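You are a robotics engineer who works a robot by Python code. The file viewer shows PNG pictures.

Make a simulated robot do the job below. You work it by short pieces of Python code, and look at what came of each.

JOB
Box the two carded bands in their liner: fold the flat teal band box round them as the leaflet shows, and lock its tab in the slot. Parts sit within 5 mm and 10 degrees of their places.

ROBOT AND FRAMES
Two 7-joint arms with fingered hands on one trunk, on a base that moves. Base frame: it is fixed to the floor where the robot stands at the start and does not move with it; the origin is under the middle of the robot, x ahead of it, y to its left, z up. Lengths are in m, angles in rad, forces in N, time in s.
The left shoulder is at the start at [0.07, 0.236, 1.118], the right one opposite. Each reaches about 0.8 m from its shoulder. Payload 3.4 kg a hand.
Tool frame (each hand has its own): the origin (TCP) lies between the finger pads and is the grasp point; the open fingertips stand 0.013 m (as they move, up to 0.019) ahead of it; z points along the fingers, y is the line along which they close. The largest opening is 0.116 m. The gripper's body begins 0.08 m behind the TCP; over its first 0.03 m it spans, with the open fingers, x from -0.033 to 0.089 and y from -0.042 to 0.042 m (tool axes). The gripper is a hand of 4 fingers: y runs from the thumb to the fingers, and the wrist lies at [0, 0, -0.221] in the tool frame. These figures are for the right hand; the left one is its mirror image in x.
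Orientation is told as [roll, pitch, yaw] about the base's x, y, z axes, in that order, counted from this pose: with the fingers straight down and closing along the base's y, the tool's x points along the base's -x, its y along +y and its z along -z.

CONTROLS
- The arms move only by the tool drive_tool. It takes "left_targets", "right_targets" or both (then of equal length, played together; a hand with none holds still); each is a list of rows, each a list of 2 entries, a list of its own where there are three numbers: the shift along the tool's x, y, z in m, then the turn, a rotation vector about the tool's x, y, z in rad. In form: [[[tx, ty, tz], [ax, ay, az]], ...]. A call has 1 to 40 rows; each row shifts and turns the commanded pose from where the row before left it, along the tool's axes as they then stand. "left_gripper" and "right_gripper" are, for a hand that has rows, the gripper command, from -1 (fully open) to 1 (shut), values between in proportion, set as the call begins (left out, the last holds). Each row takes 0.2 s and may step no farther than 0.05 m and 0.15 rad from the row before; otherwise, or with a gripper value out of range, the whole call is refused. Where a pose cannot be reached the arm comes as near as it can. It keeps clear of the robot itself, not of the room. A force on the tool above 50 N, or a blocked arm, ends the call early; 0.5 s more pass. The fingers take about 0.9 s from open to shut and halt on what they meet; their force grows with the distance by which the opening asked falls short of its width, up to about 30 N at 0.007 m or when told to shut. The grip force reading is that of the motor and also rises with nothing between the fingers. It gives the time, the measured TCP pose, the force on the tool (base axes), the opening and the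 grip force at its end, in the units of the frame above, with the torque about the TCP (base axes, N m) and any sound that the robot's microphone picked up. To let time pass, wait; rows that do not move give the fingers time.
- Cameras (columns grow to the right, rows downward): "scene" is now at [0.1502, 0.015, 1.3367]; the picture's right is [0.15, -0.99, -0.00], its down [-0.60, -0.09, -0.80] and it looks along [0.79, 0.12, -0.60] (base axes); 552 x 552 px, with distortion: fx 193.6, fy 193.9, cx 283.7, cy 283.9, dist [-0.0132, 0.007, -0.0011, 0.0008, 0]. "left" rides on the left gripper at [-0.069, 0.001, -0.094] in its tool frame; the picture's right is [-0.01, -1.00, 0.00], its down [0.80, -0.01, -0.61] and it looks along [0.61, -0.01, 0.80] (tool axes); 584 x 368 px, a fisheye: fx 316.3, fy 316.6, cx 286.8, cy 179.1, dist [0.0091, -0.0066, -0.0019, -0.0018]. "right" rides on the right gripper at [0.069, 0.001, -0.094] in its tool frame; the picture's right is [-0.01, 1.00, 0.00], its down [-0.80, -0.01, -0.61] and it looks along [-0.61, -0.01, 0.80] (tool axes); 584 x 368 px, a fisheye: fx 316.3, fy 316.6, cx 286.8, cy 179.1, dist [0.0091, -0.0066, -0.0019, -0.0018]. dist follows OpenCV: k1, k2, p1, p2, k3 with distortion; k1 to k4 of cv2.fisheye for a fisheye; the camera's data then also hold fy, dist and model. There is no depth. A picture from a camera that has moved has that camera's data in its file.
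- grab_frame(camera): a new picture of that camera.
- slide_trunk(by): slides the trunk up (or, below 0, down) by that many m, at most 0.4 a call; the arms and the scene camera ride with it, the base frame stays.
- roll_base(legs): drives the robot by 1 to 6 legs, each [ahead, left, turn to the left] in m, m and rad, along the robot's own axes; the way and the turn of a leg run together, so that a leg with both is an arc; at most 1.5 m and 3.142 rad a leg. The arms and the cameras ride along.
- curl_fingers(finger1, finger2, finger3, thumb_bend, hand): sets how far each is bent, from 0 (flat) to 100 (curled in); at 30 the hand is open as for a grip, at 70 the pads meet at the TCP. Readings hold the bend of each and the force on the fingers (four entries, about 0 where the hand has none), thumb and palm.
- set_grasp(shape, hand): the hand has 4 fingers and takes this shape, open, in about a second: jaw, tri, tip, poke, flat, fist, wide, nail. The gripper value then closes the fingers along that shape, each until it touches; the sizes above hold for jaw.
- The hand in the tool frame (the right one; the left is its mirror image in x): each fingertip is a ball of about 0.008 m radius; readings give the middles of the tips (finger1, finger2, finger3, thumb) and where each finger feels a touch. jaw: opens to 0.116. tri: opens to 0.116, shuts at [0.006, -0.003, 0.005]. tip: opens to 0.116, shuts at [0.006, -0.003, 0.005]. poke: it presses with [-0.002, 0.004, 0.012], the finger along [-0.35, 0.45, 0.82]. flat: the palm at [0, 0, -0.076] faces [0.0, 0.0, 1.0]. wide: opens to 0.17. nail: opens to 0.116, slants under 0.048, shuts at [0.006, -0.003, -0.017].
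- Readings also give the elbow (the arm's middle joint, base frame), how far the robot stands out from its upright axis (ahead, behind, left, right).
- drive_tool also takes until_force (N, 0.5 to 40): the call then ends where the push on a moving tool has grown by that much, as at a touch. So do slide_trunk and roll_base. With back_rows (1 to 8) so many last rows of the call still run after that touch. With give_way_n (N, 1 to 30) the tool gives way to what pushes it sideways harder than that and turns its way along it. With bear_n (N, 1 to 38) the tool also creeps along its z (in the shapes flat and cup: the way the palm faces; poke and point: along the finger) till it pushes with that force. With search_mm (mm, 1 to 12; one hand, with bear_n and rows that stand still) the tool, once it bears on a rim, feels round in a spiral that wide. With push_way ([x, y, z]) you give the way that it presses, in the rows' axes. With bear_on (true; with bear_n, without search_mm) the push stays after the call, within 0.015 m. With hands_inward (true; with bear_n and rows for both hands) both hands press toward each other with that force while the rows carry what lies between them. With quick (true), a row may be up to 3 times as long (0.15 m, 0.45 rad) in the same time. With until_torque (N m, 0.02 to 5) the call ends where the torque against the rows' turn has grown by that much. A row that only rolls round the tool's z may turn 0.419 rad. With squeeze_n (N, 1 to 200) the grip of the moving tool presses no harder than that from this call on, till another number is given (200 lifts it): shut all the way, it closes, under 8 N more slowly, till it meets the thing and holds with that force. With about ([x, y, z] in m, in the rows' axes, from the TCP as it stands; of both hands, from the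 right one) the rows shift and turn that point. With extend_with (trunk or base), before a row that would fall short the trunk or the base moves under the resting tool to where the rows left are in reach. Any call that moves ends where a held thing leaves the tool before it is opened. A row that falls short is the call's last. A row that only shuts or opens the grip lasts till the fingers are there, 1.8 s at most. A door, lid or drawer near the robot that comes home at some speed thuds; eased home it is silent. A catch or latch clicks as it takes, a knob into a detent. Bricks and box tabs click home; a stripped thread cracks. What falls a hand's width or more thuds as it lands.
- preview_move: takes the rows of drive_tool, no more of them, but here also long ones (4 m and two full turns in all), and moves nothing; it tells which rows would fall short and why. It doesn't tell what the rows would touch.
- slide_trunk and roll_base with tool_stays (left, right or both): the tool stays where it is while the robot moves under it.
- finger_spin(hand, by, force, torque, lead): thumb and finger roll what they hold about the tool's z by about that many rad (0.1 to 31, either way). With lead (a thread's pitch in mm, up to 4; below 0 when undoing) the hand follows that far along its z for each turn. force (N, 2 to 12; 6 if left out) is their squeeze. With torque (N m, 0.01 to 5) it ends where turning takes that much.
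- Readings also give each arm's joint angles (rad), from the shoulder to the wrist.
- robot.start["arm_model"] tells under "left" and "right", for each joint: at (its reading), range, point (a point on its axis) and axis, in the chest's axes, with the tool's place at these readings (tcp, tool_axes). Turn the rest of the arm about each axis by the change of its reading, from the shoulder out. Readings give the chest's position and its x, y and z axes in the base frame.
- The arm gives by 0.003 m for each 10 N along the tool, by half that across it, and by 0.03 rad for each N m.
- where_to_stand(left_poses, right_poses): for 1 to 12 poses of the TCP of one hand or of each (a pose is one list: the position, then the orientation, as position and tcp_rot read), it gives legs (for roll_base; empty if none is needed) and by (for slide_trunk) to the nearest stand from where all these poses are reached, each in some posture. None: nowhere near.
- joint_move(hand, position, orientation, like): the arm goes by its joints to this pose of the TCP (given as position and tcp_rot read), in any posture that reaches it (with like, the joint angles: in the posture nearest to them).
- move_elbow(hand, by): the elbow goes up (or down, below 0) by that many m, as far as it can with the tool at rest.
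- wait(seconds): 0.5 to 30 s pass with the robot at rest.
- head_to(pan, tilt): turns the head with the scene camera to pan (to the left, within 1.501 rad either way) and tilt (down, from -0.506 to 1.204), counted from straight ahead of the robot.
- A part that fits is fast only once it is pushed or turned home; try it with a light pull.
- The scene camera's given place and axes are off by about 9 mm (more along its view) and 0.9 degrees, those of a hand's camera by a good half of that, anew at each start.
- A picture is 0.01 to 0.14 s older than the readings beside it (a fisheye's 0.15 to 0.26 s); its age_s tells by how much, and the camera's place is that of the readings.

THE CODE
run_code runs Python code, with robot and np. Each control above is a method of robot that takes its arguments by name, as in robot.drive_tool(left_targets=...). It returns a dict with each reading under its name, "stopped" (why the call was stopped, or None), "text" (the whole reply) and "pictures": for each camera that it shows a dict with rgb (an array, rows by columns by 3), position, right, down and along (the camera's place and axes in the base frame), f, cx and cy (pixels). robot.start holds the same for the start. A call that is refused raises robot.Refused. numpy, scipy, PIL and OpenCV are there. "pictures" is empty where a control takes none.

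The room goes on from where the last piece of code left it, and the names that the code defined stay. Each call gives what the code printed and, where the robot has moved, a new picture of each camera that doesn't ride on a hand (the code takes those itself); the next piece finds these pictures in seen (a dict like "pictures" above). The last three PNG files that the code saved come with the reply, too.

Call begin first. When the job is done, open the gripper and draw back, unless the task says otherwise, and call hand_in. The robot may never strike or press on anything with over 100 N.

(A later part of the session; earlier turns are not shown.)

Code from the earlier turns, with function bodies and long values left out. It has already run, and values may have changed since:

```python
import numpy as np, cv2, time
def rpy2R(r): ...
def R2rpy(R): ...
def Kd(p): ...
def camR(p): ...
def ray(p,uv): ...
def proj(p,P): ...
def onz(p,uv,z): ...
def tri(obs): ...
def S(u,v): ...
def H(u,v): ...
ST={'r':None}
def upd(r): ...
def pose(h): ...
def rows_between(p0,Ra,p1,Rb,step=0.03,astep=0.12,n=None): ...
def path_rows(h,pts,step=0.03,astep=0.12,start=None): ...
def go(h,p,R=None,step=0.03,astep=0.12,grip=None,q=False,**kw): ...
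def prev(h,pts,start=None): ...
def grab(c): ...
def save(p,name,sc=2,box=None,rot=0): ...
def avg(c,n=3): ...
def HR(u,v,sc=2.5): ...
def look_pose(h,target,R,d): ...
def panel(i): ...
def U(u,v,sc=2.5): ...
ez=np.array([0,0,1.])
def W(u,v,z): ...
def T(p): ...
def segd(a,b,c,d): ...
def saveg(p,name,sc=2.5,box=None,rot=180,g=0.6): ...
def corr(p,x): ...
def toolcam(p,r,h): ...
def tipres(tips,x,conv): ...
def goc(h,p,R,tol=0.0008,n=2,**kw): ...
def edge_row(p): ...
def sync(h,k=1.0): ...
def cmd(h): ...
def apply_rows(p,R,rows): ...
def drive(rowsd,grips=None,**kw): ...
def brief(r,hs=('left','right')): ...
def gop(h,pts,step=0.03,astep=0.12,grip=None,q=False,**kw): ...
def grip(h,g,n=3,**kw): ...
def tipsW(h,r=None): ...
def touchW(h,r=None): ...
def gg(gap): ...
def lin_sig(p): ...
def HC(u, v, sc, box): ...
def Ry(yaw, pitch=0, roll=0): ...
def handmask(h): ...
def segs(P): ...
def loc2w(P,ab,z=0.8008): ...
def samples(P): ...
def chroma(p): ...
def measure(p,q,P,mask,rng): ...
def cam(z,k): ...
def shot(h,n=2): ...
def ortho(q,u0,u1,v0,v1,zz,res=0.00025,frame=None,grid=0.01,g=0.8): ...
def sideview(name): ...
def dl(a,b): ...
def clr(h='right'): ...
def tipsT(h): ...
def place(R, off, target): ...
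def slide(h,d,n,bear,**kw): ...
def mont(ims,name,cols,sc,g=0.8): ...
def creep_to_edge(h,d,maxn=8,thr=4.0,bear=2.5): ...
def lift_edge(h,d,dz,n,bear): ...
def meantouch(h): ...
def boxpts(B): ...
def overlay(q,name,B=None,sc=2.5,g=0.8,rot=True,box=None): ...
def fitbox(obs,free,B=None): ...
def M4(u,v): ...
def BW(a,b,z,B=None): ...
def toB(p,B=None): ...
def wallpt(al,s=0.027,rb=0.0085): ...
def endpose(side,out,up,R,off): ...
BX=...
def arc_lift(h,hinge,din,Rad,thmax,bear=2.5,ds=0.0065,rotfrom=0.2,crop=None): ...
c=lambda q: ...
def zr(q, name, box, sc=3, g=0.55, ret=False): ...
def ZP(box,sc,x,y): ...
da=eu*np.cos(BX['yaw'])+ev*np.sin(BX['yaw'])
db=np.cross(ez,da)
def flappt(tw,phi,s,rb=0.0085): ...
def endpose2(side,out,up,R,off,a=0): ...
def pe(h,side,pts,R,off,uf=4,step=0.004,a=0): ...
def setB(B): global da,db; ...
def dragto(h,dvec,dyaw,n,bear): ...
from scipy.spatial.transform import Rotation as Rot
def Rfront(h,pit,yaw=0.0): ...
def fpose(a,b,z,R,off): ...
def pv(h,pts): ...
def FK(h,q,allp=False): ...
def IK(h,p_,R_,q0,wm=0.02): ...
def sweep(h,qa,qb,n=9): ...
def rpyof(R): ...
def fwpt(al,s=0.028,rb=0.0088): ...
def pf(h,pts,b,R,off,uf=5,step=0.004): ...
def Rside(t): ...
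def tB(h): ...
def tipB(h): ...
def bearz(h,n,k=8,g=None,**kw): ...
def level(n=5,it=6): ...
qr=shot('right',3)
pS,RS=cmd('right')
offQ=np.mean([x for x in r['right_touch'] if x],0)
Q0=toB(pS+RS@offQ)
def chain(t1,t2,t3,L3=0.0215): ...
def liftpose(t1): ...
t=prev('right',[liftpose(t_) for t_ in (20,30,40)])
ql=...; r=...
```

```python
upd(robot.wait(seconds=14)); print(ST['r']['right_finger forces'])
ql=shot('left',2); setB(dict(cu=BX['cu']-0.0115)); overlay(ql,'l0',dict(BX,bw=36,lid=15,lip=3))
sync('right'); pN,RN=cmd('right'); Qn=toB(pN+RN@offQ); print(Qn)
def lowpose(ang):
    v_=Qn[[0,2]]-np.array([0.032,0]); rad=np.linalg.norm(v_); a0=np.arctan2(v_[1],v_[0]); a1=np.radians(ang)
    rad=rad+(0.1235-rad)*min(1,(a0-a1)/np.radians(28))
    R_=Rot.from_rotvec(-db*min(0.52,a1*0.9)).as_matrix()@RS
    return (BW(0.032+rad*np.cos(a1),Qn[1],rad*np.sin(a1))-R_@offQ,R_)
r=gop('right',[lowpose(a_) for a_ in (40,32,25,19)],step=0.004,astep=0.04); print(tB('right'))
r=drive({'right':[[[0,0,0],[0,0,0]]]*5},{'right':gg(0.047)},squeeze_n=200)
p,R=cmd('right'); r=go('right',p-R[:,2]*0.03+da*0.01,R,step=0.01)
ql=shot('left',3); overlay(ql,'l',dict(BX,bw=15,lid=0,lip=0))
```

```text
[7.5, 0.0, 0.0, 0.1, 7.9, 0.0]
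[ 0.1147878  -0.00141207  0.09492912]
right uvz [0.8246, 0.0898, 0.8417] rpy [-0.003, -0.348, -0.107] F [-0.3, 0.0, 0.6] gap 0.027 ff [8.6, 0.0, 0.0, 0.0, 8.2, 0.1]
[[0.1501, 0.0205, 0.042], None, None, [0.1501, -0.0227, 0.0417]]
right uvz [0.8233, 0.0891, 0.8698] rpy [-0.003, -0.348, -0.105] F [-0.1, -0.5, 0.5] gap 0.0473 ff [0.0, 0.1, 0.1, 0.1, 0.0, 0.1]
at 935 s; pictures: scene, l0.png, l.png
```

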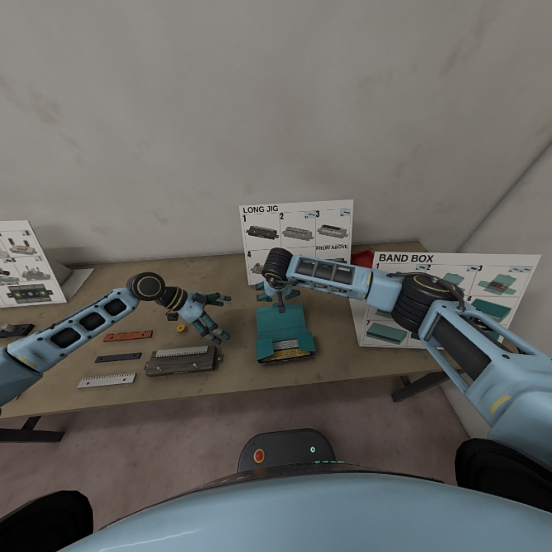

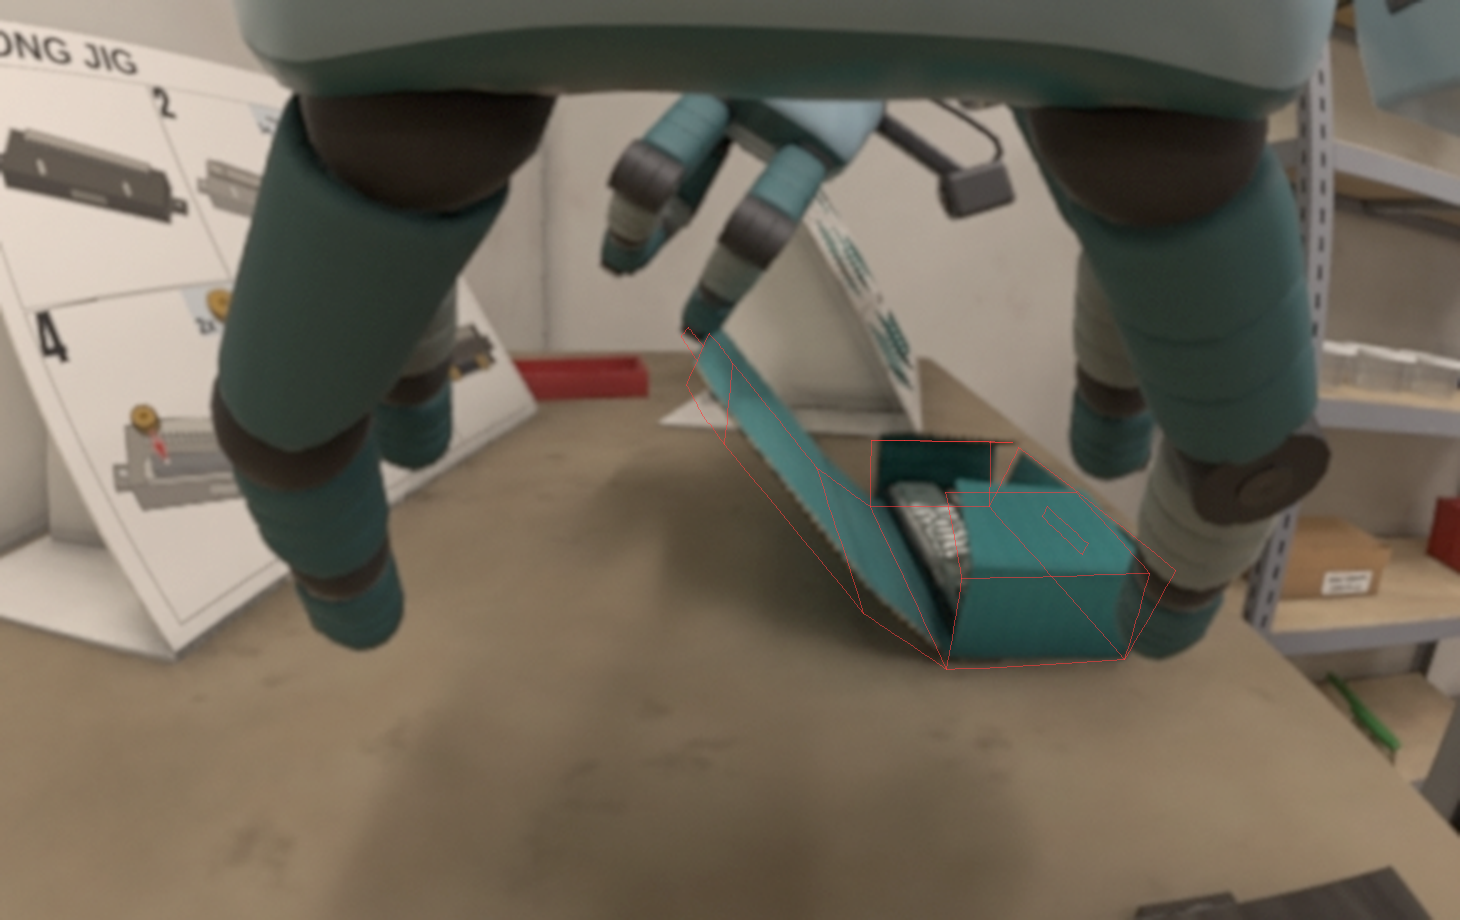

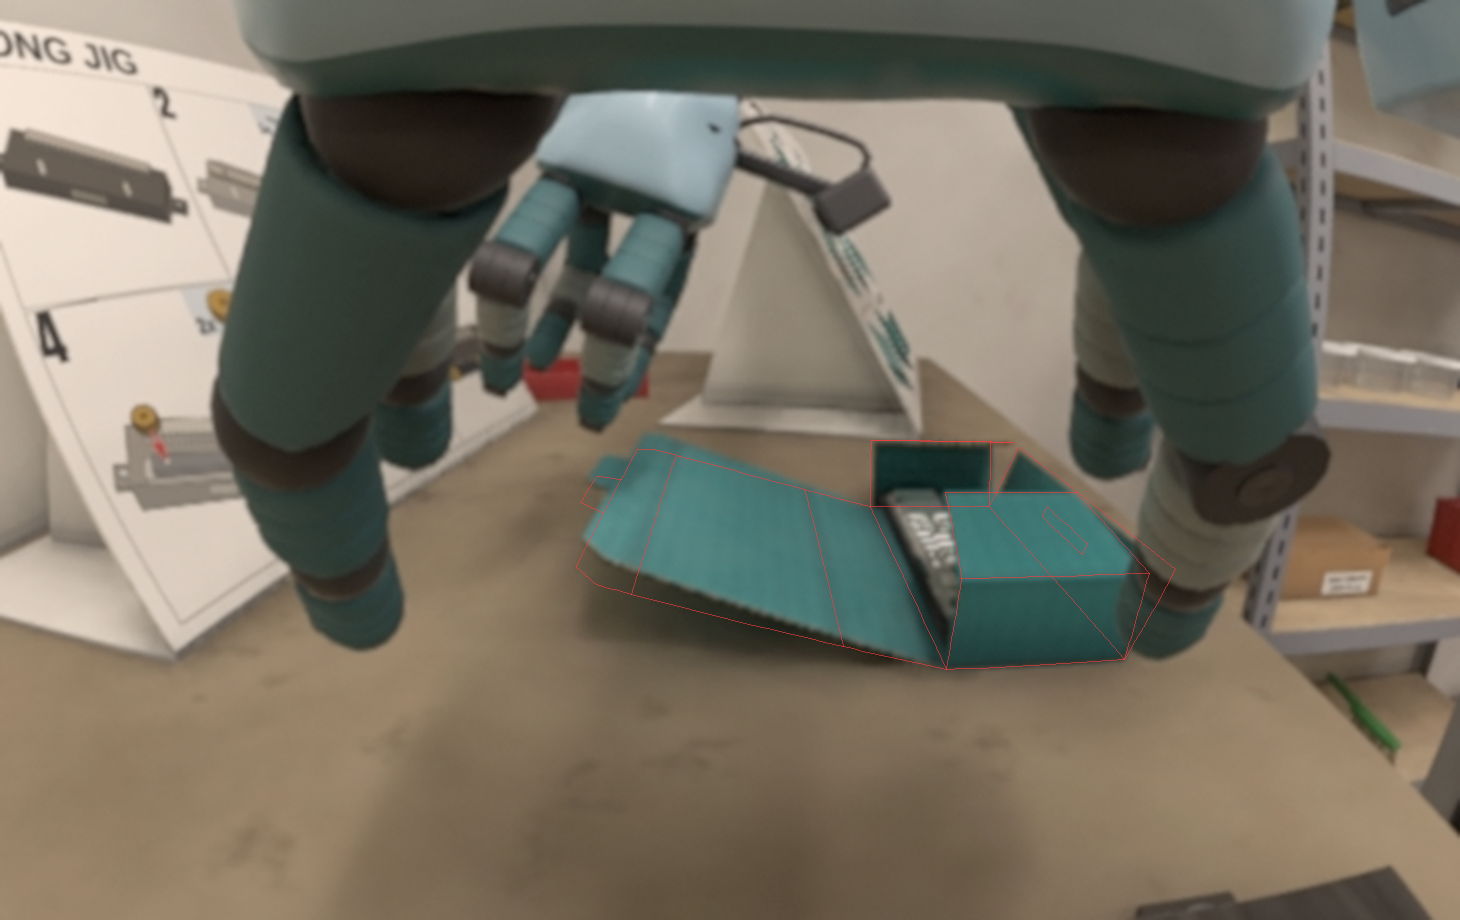

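```python
def Rback(r_): return Rot.from_rotvec(db*r_).as_matrix()@Ry(np.pi/2+BX['yaw'],0,0)
RB=Rback(0.15)
offA=np.array([-0.019,-0.0277,-0.0143])  # finger3 ball
pts=[(BW(0.12,-0.011,0.12),Ry(BX['yaw']+0.7,0,0)),fpose(0.175,0.008,0.10,RB,offA),fpose(0.178,0.008,0.06,RB,offA)]
t=prev('right',pts+[fpose(0.178,0.008,0.013,RB,offA),fpose(0.15,0.008,0.013,RB,offA)]); print(t[:250])
if 'every row' in t:
    r=gop('right',pts); clr('right'); print(r['right_joint angles'],tipsT('right'))
    qr=shot('right',3); ql=shot('left',3); Bg=dict(BX,bw=19); overlay(qr,'r',Bg); overlay(ql,'l',Bg)
```

```text
every row is in reach
right fingertips at the last pose, as now bent (base frame): [[0.748, -0.063, 0.822], [0.752, -0.025, 0.822], [0.807, -0.031, 0.813], [0.803, -0.068, 0.812]]
right uvz [0.8024, 0.078, 0.8536] rpy [0.151, 0.003, 1.469] F [0.5, 0.4, -0.3] gap 0.0473 ff [0.0, 0.0, 0.0, 0.0, 0.0, 0.0]
elbow [ 0.597 -0.113  1.124] wrist [0.836 0.081 1.072] to leaflet: forearm 0.175 hand 0.266 cam 0.204
[1.267, 0.038, -1.47, 0.822, -1.758, 1.543, 0.723] [[ 0.0193  0.0291 -0.0137]
 [-0.0183  0.0281 -0.0148]
 [-0.019  -0.028  -0.0139]
 [ 0.0193 -0.0281 -0.0129]]
at 939 s; pictures: scene, r.png, l.png
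```

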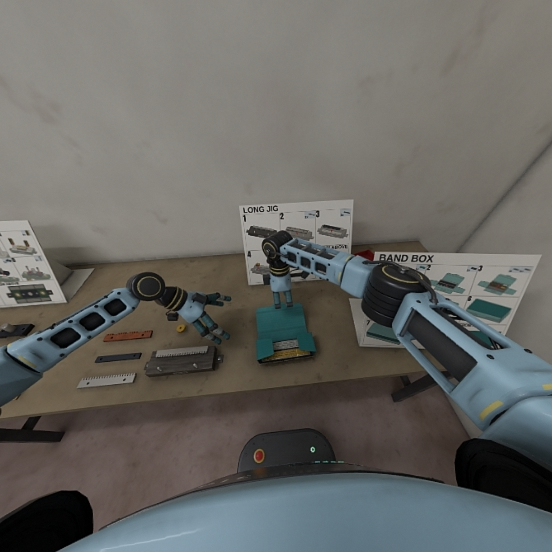

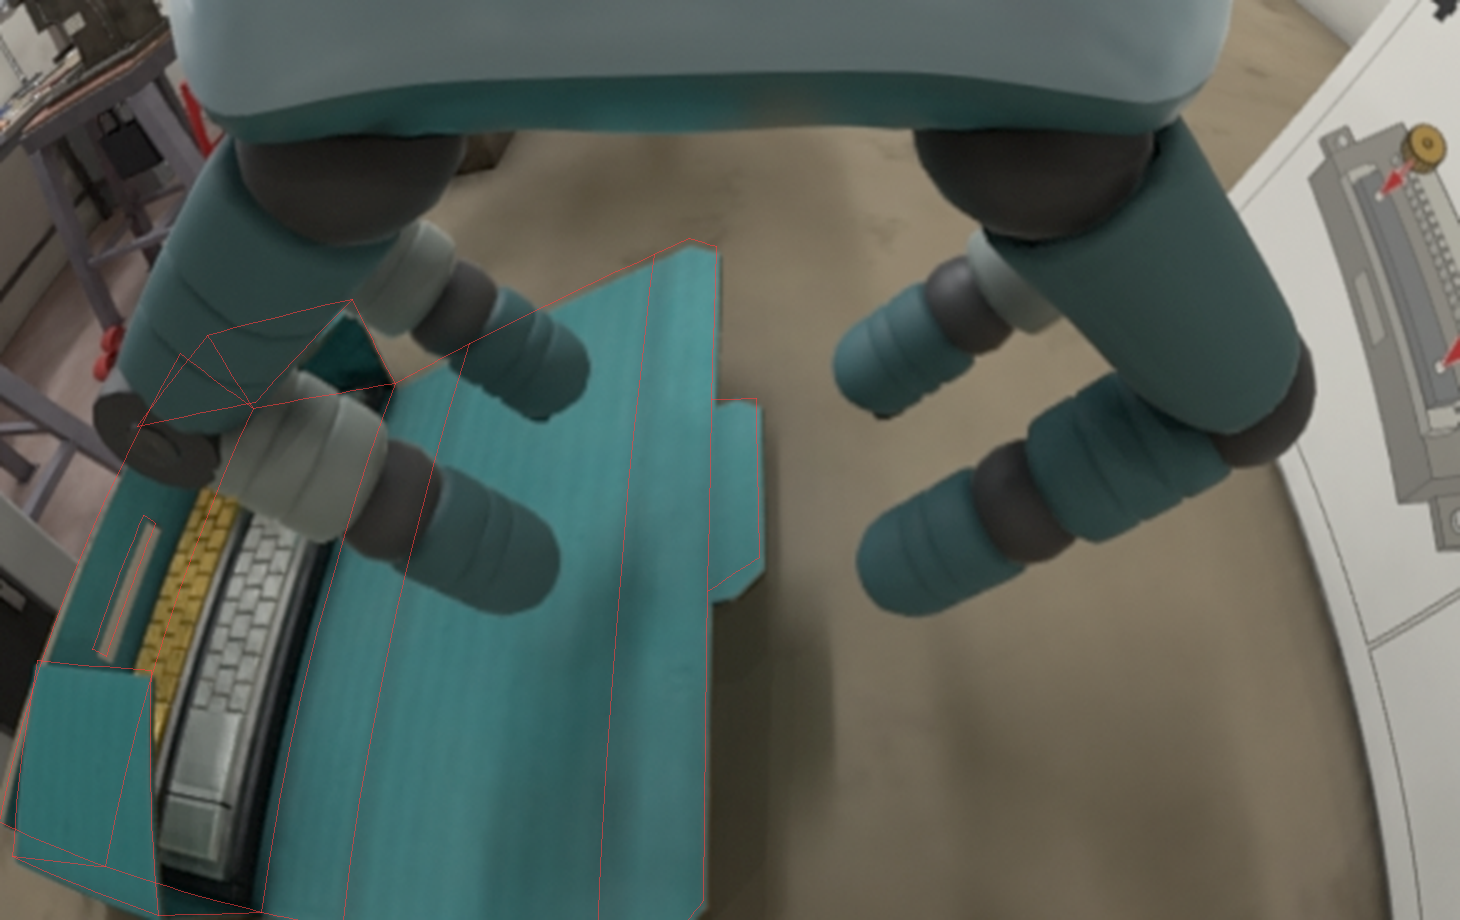

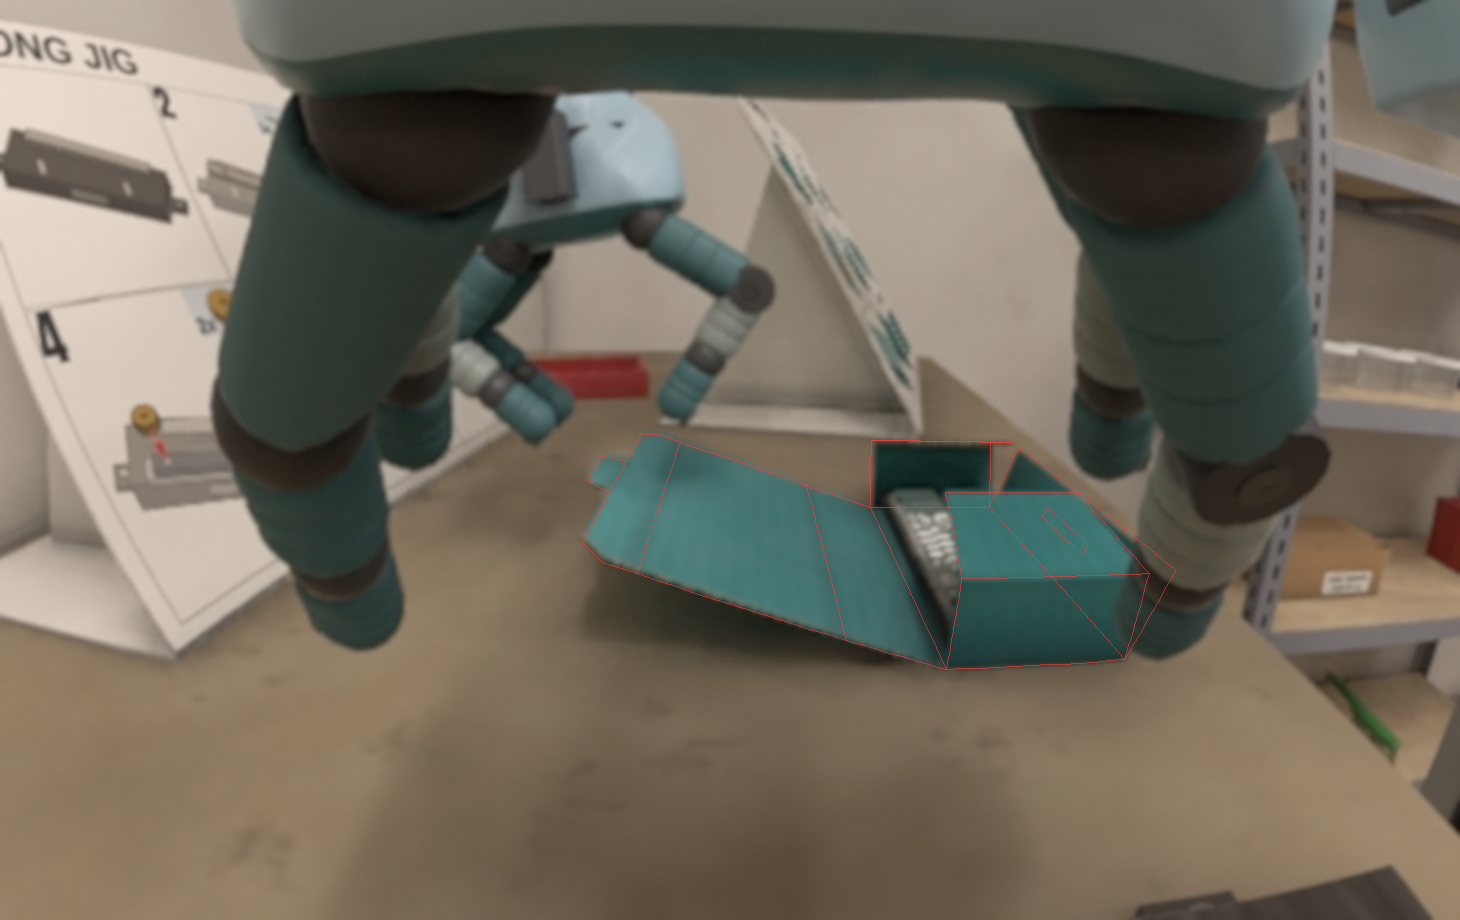

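```python
setB(dict(bw=19)); sync('right')
bA=0.0055
r=pf('right',[(0.178,0.034),(0.159,0.031),(0.159,0.0145)],bA,RB,offA,uf=4,step=0.005)
RL=Rot.from_rotvec(db*-0.1).as_matrix()@Rside(0.65)
r=drive({'left':[[[0,0,0],[0,0,0]]]*4},{'left':gg(0.08)}); sync('left')
offF=tipsT('left')[0].copy(); print(offF,[(RL@(t_-offF)@np.array([da,db,ez]).T).round(3).tolist() for t_ in tipsT('left')])
pts=[fpose(0.105,0.12,0.06,RL,offF),fpose(0.105,0.072,0.035,RL,offF)]
t=prev('left',pts+[fpose(0.105,0.072,0.009,RL,offF)]); print(t[:250])
if 'every row' in t:
    r=gop('left',pts,step=0.02); print(r['left_joint angles'])
    qr=shot('right',2); ql=shot('left',2); Bg=dict(BX,bw=10); overlay(qr,'r',Bg); overlay(ql,'l',Bg)
```

```text
(0.178, 0.034) F [-0.2, 0.3, 0.3] ff [0.1, 0.0, 0.0, 0.0, 0.1] [] None []
(0.159, 0.031) F [0.6, 0.6, -0.2] ff [0.0, 0.0, 0.0, 0.1, 0.1] [] None []
(0.159, 0.0145) F [0.7, -0.9, 1.4] ff [1.2, 0.4, 0.8, 0.0, 0.0] [[0.1017, -0.0337, 0.0124], None, [0.1621, 0.0054, 0.0247], None] None []
[-0.0192  0.0492  0.0048] [[0.0, 0.0, 0.0], [-0.001, -0.03, 0.023], [0.095, -0.031, 0.032], [0.097, -0.0, 0.01]]
every row is in reach
left fingertips at the last pose, as now bent (base frame): [[0.769, 0.037, 0.811], [0.765, 0.007, 0.834], [0.86, -0.003, 0.843], [0.865, 0.027, 0.821]]
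left uvz [0.8004, 0.1491, 0.8595] rpy [-0.124, 0.646, 1.395] F [-0.6, 0.1, -0.8] gap 0.0809 ff [0.1, 0.0, 0.1, 0.0, 0.0, 0.0]
[0.902, 0.593, -1.134, 1.459, 1.466, -1.016, -2.496]
at 948 s; pictures: scene, r.png, l.png
```

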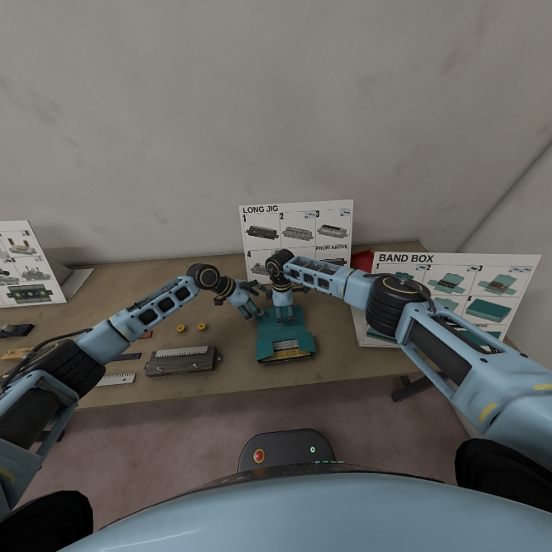

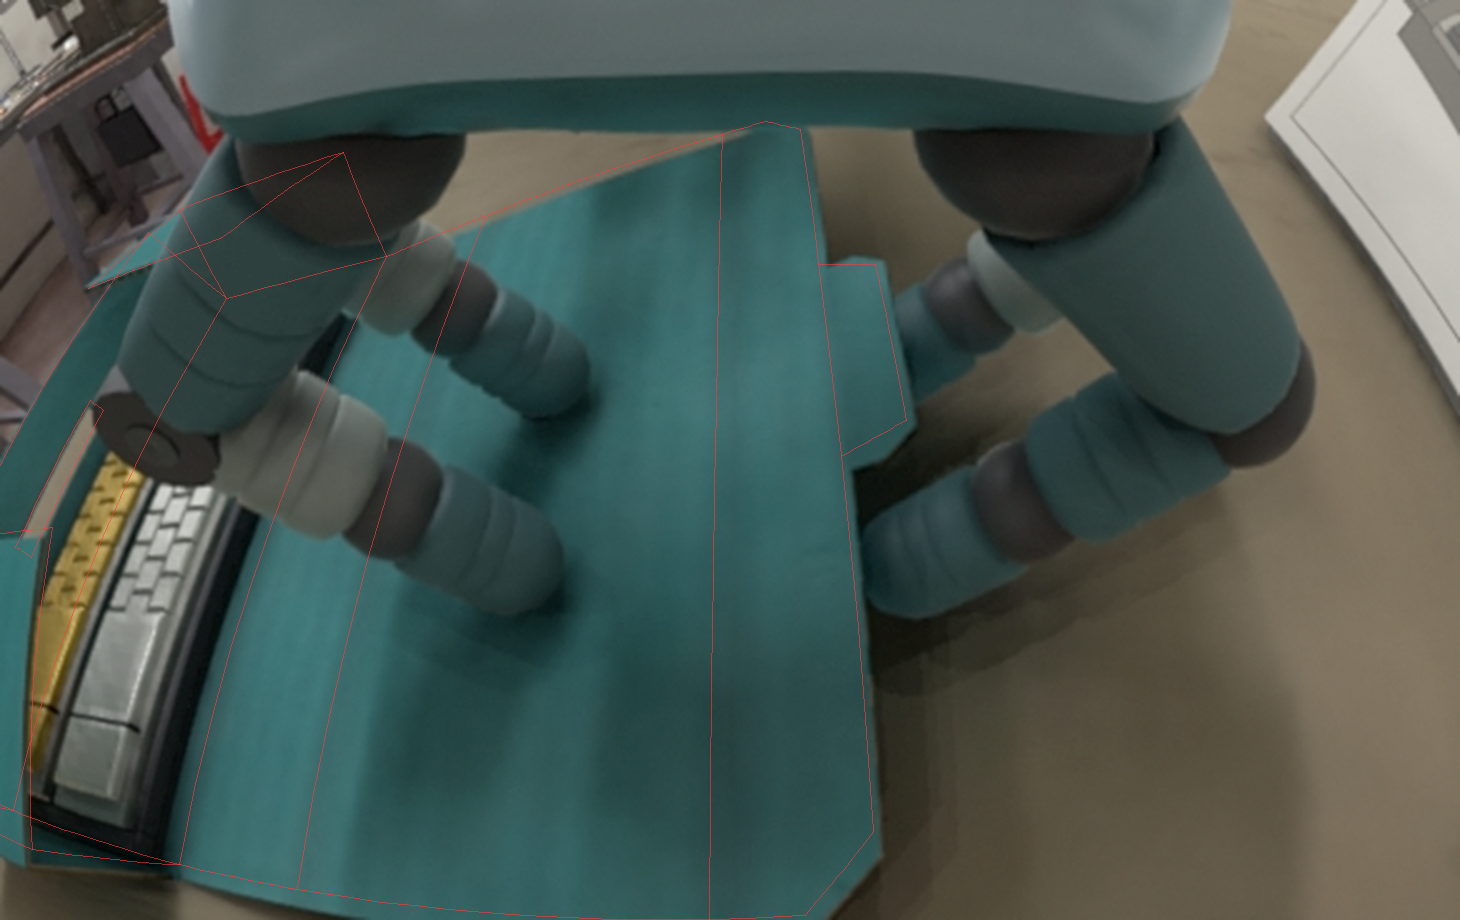

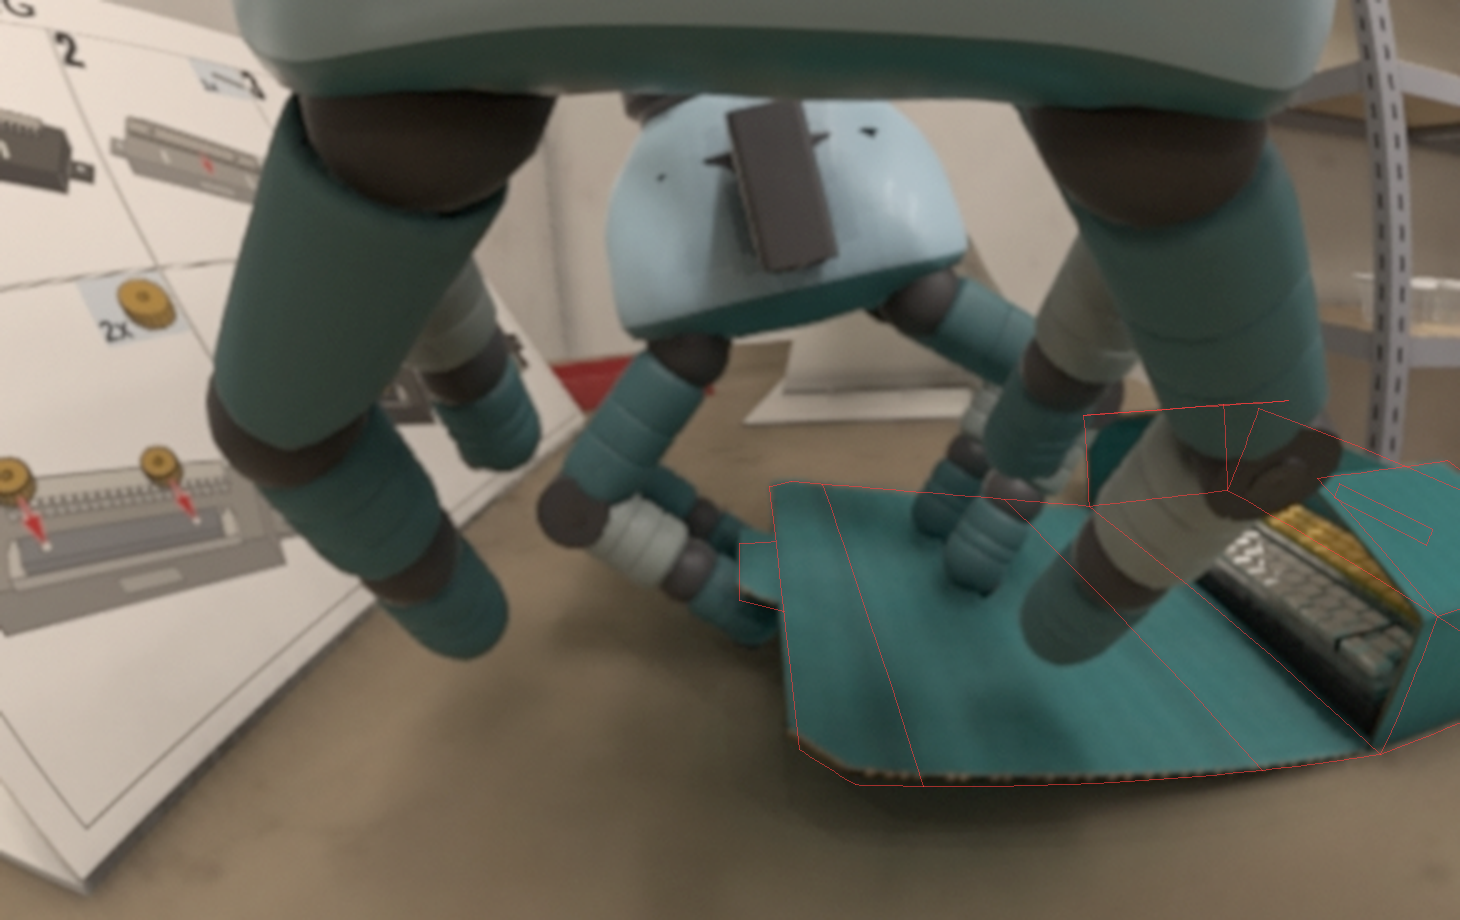

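```python
r=pf('right',[(0.156,0.0145)],bA,RB,offA,uf=4,step=0.003)
r=go('left',*fpose(0.107,0.072,0.0125,RL,offF),step=0.004,until_force=7); sync('left')
r=drive({'left':[[[0,0,0],[0,0,0]]]*10},bear_n=7,bear_on=True,push_way=(RL.T@-ez).tolist()); brief(r); print(tB('left'),tB('right'))
qr=shot('right',2); ql=shot('left',2); Bg=dict(BX,bw=0,lip=45,tab=30); overlay(qr,'r',Bg); overlay(ql,'l',Bg)
```

```text
(0.156, 0.0145) F [1.5, 0.3, -0.2] ff [1.2, 0.1, 0.9, 0.0, 0.0] [[0.0986, -0.0357, 0.0126], None, [0.161, 0.0047, 0.0261], None] None []
left uvz [0.8039, 0.1493, 0.8359] rpy [-0.117, 0.648, 1.397] F [-0.6, -0.9, 5.3] gap 0.0804 ff [5.0, 0.0, 0.1, 0.0, 0.1, 0.1]
left uvz [0.803, 0.1487, 0.8327] rpy [-0.115, 0.647, 1.399] F [0.14, 0.42, 5.7] gap 0.0806 ff [5.9, 0.0, 0.0, 0.0, 0.0, 0.0]
right uvz [0.7781, 0.0746, 0.8029] rpy [0.153, -0.006, 1.465] F [0.8, -0.51, -2.44] gap 0.0477 ff [0.0, 0.0, 2.2, 0.0, 0.0, 0.0]
[[0.1043, 0.0703, 0.0036], None, None, None] [None, None, [0.1515, 0.0054, 0.0165], None]
at 954 s; pictures: scene, r.png, l.png
```

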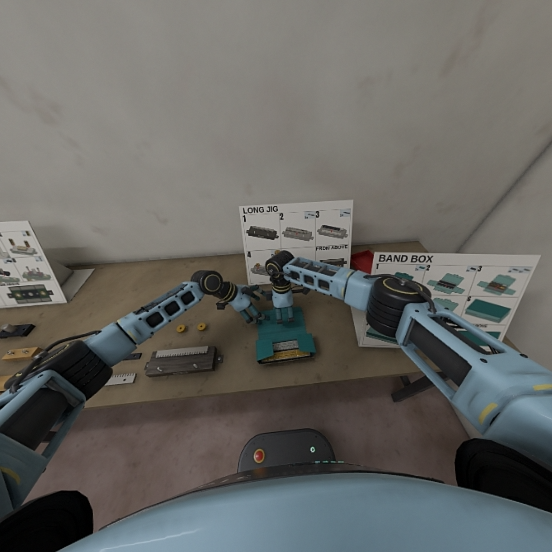

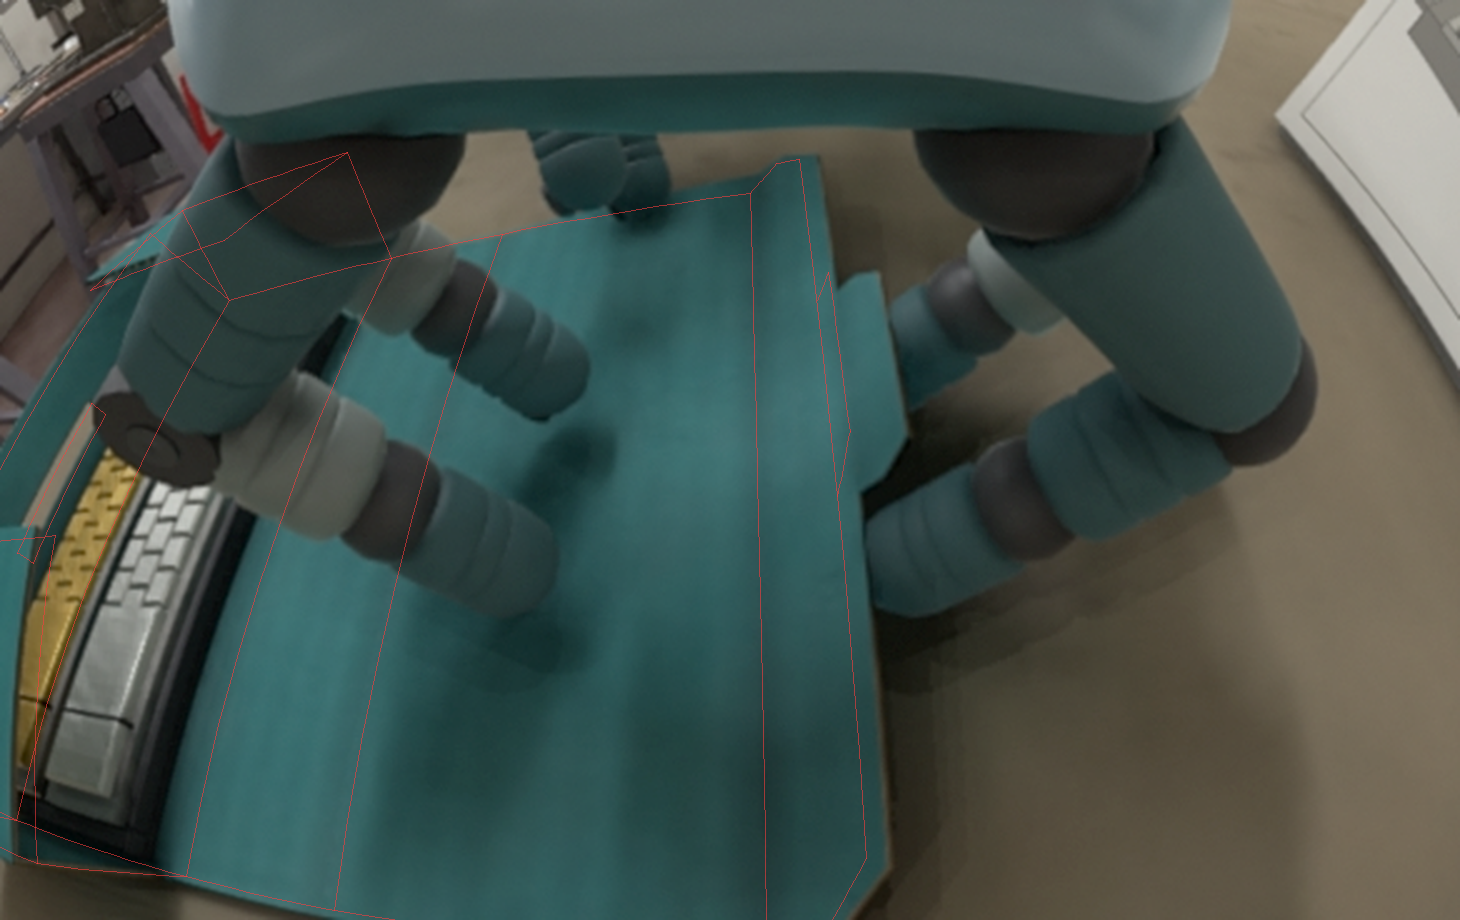

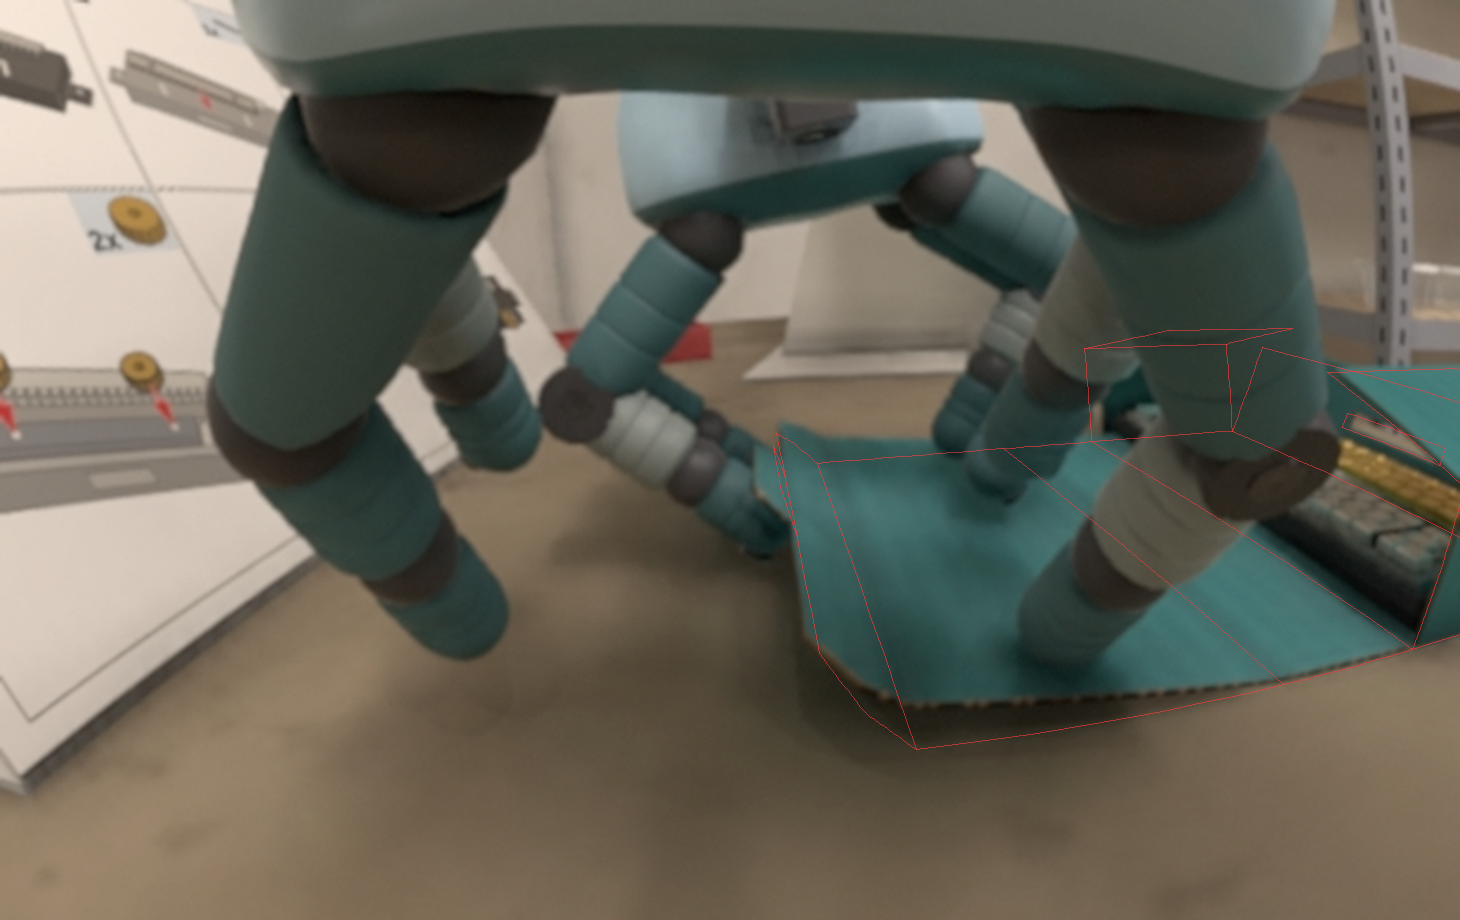

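```python
r=drive({'left':[[[0,0,0],[0,0,0]]]*12},bear_n=10.5,bear_on=True,push_way=(RL.T@-ez).tolist()); print(tB('left'),tB('right'),r['left_finger forces'],r['right_finger forces'])
ql0=shot('left',2); overlay(ql0,'l0',dict(BX,bw=0,lip=42,tab=10))
r=pf('right',[(0.1535,0.0135),(0.1515,0.0130)],bA,RB,offA,uf=4,step=0.001)
qr=shot('right',2); ql=shot('left',2); Bg=dict(BX,bw=0,lip=55,tab=10); overlay(qr,'r',Bg); overlay(ql,'l',Bg)
```

```text
[[0.1037, 0.0696, 0.0002], None, None, None] [None, None, [0.1492, 0.0055, 0.0155], None] [10.3, 0.0, 0.0, 0.1, 0.0, 0.0] [0.0, 0.0, 1.5, 0.1, 0.0, 0.0]
(0.1535, 0.0135) F [2.6, -0.5, -0.2] ff [0.0, 0.0, 2.3, 0.0, 0.3] [None, None, [0.148, 0.0052, 0.0143], None] None []
(0.1515, 0.013) F [2.9, 0.1, -0.1] ff [0.0, 0.1, 2.2, 0.0, 0.6] [None, None, [0.1474, 0.0058, 0.0158], [0.1443, -0.0319, 0.0142]] None []
at 959 s; pictures: scene, l0.png, r.png, l.png
```

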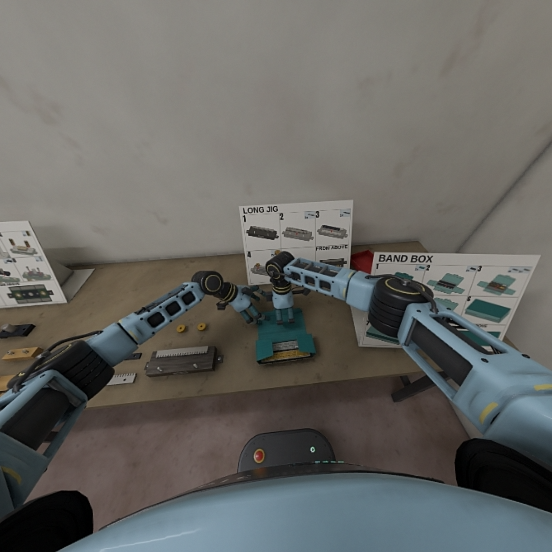

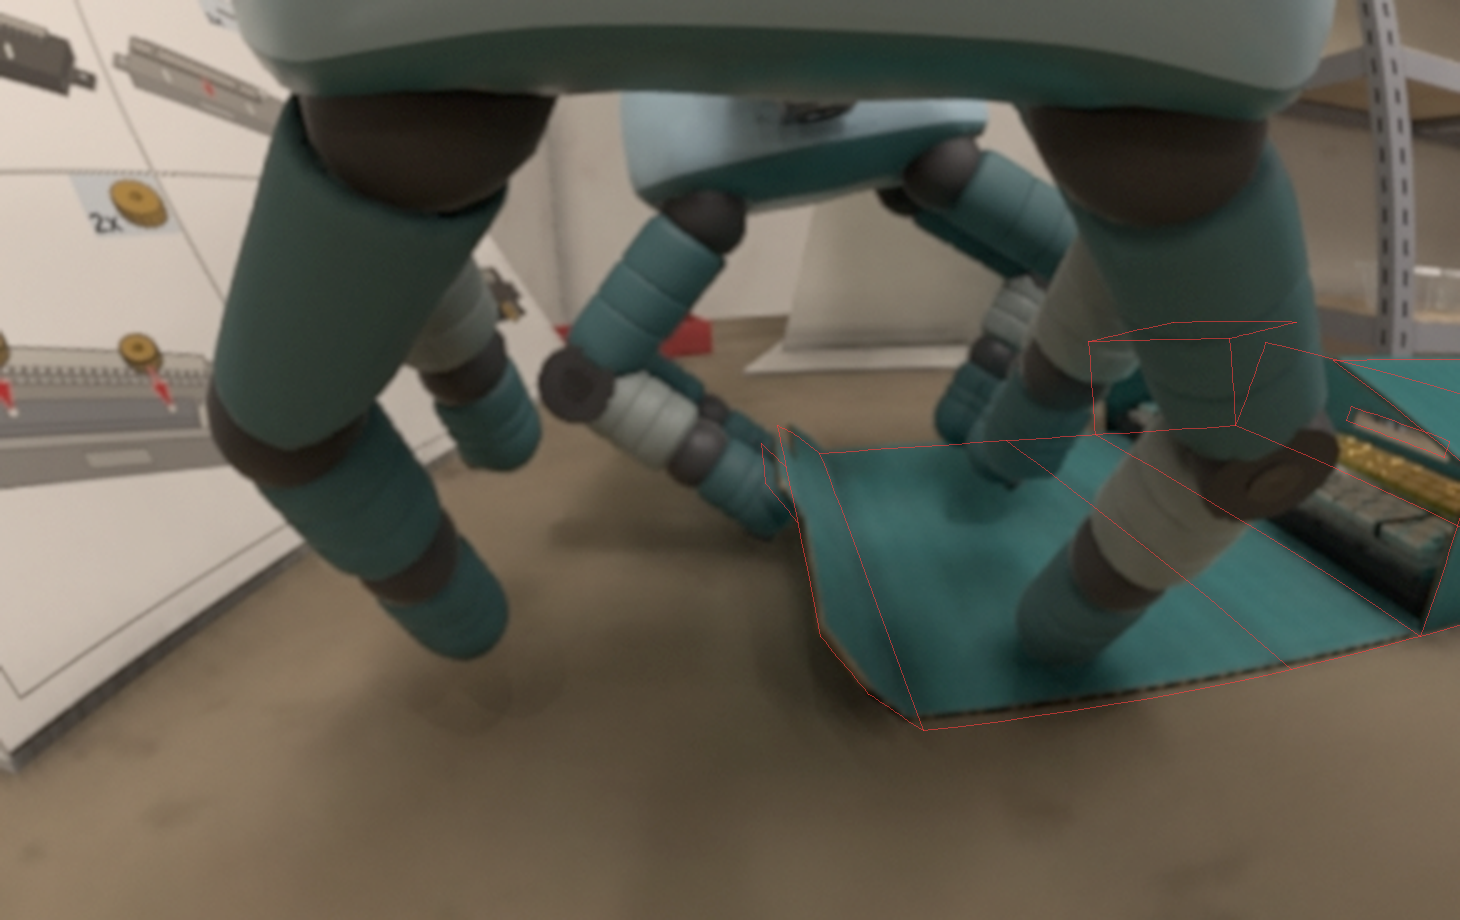

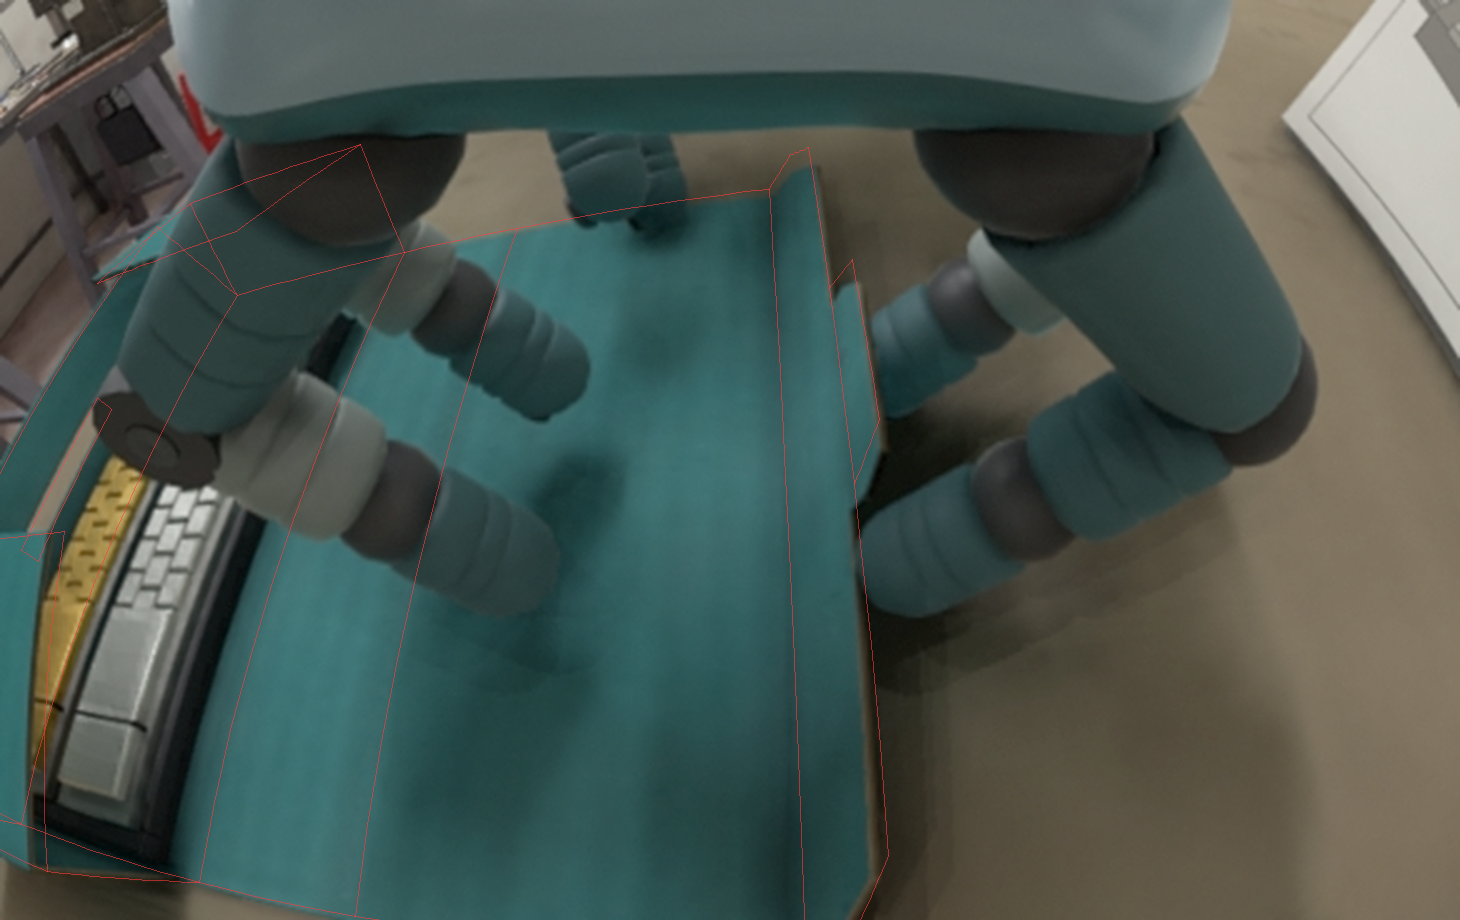

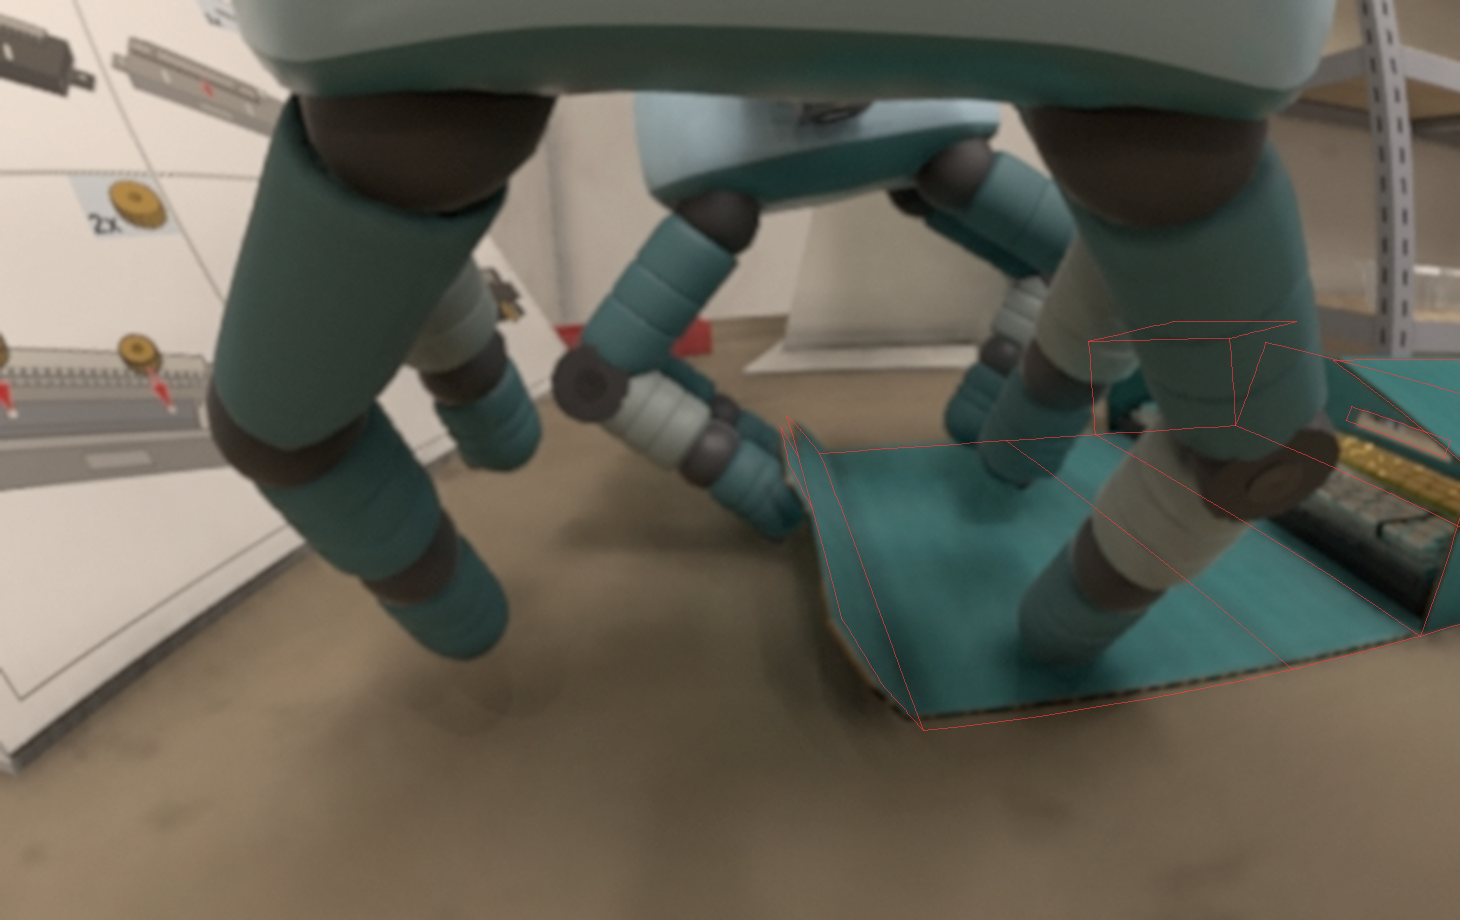

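```python
ims=[]
def side(bx=(680,380,940,640),sc=2.2):
    q=shot('left',2); return zr(q,'z',bx,sc,0.65,True)
def sideR(bx=(720,250,980,510),sc=2.2):
    q=shot('right',2); return zr(q,'z',bx,sc,0.65,True)
imR=[]
for pt in [(0.1515,0.018),(0.1510,0.0225),(0.1490,0.0255)]:
    r=pf('right',[pt],bA,RB,offA,uf=5,step=0.001); ims.append(side()); imR.append(sideR())
mont(ims+imR,'m',3,1)
```

```text
(0.1515, 0.018) F [1.9, -0.4, -0.9] ff [0.1, 0.0, 2.0, 0.0, 0.0] [None, None, [0.1444, 0.0048, 0.0168], None] None []
(0.151, 0.0225) F [1.0, -0.7, -1.3] ff [0.1, 0.0, 1.2, 0.1, 0.0] [None, None, [0.144, 0.0034, 0.0217], None] None []
(0.149, 0.0255) F [0.3, 0.6, -1.1] ff [0.0, 0.0, 1.2, 0.0, 0.1] [None, None, [0.1423, 0.006, 0.0236], None] None []
at 964 s; pictures: scene, m.png
```

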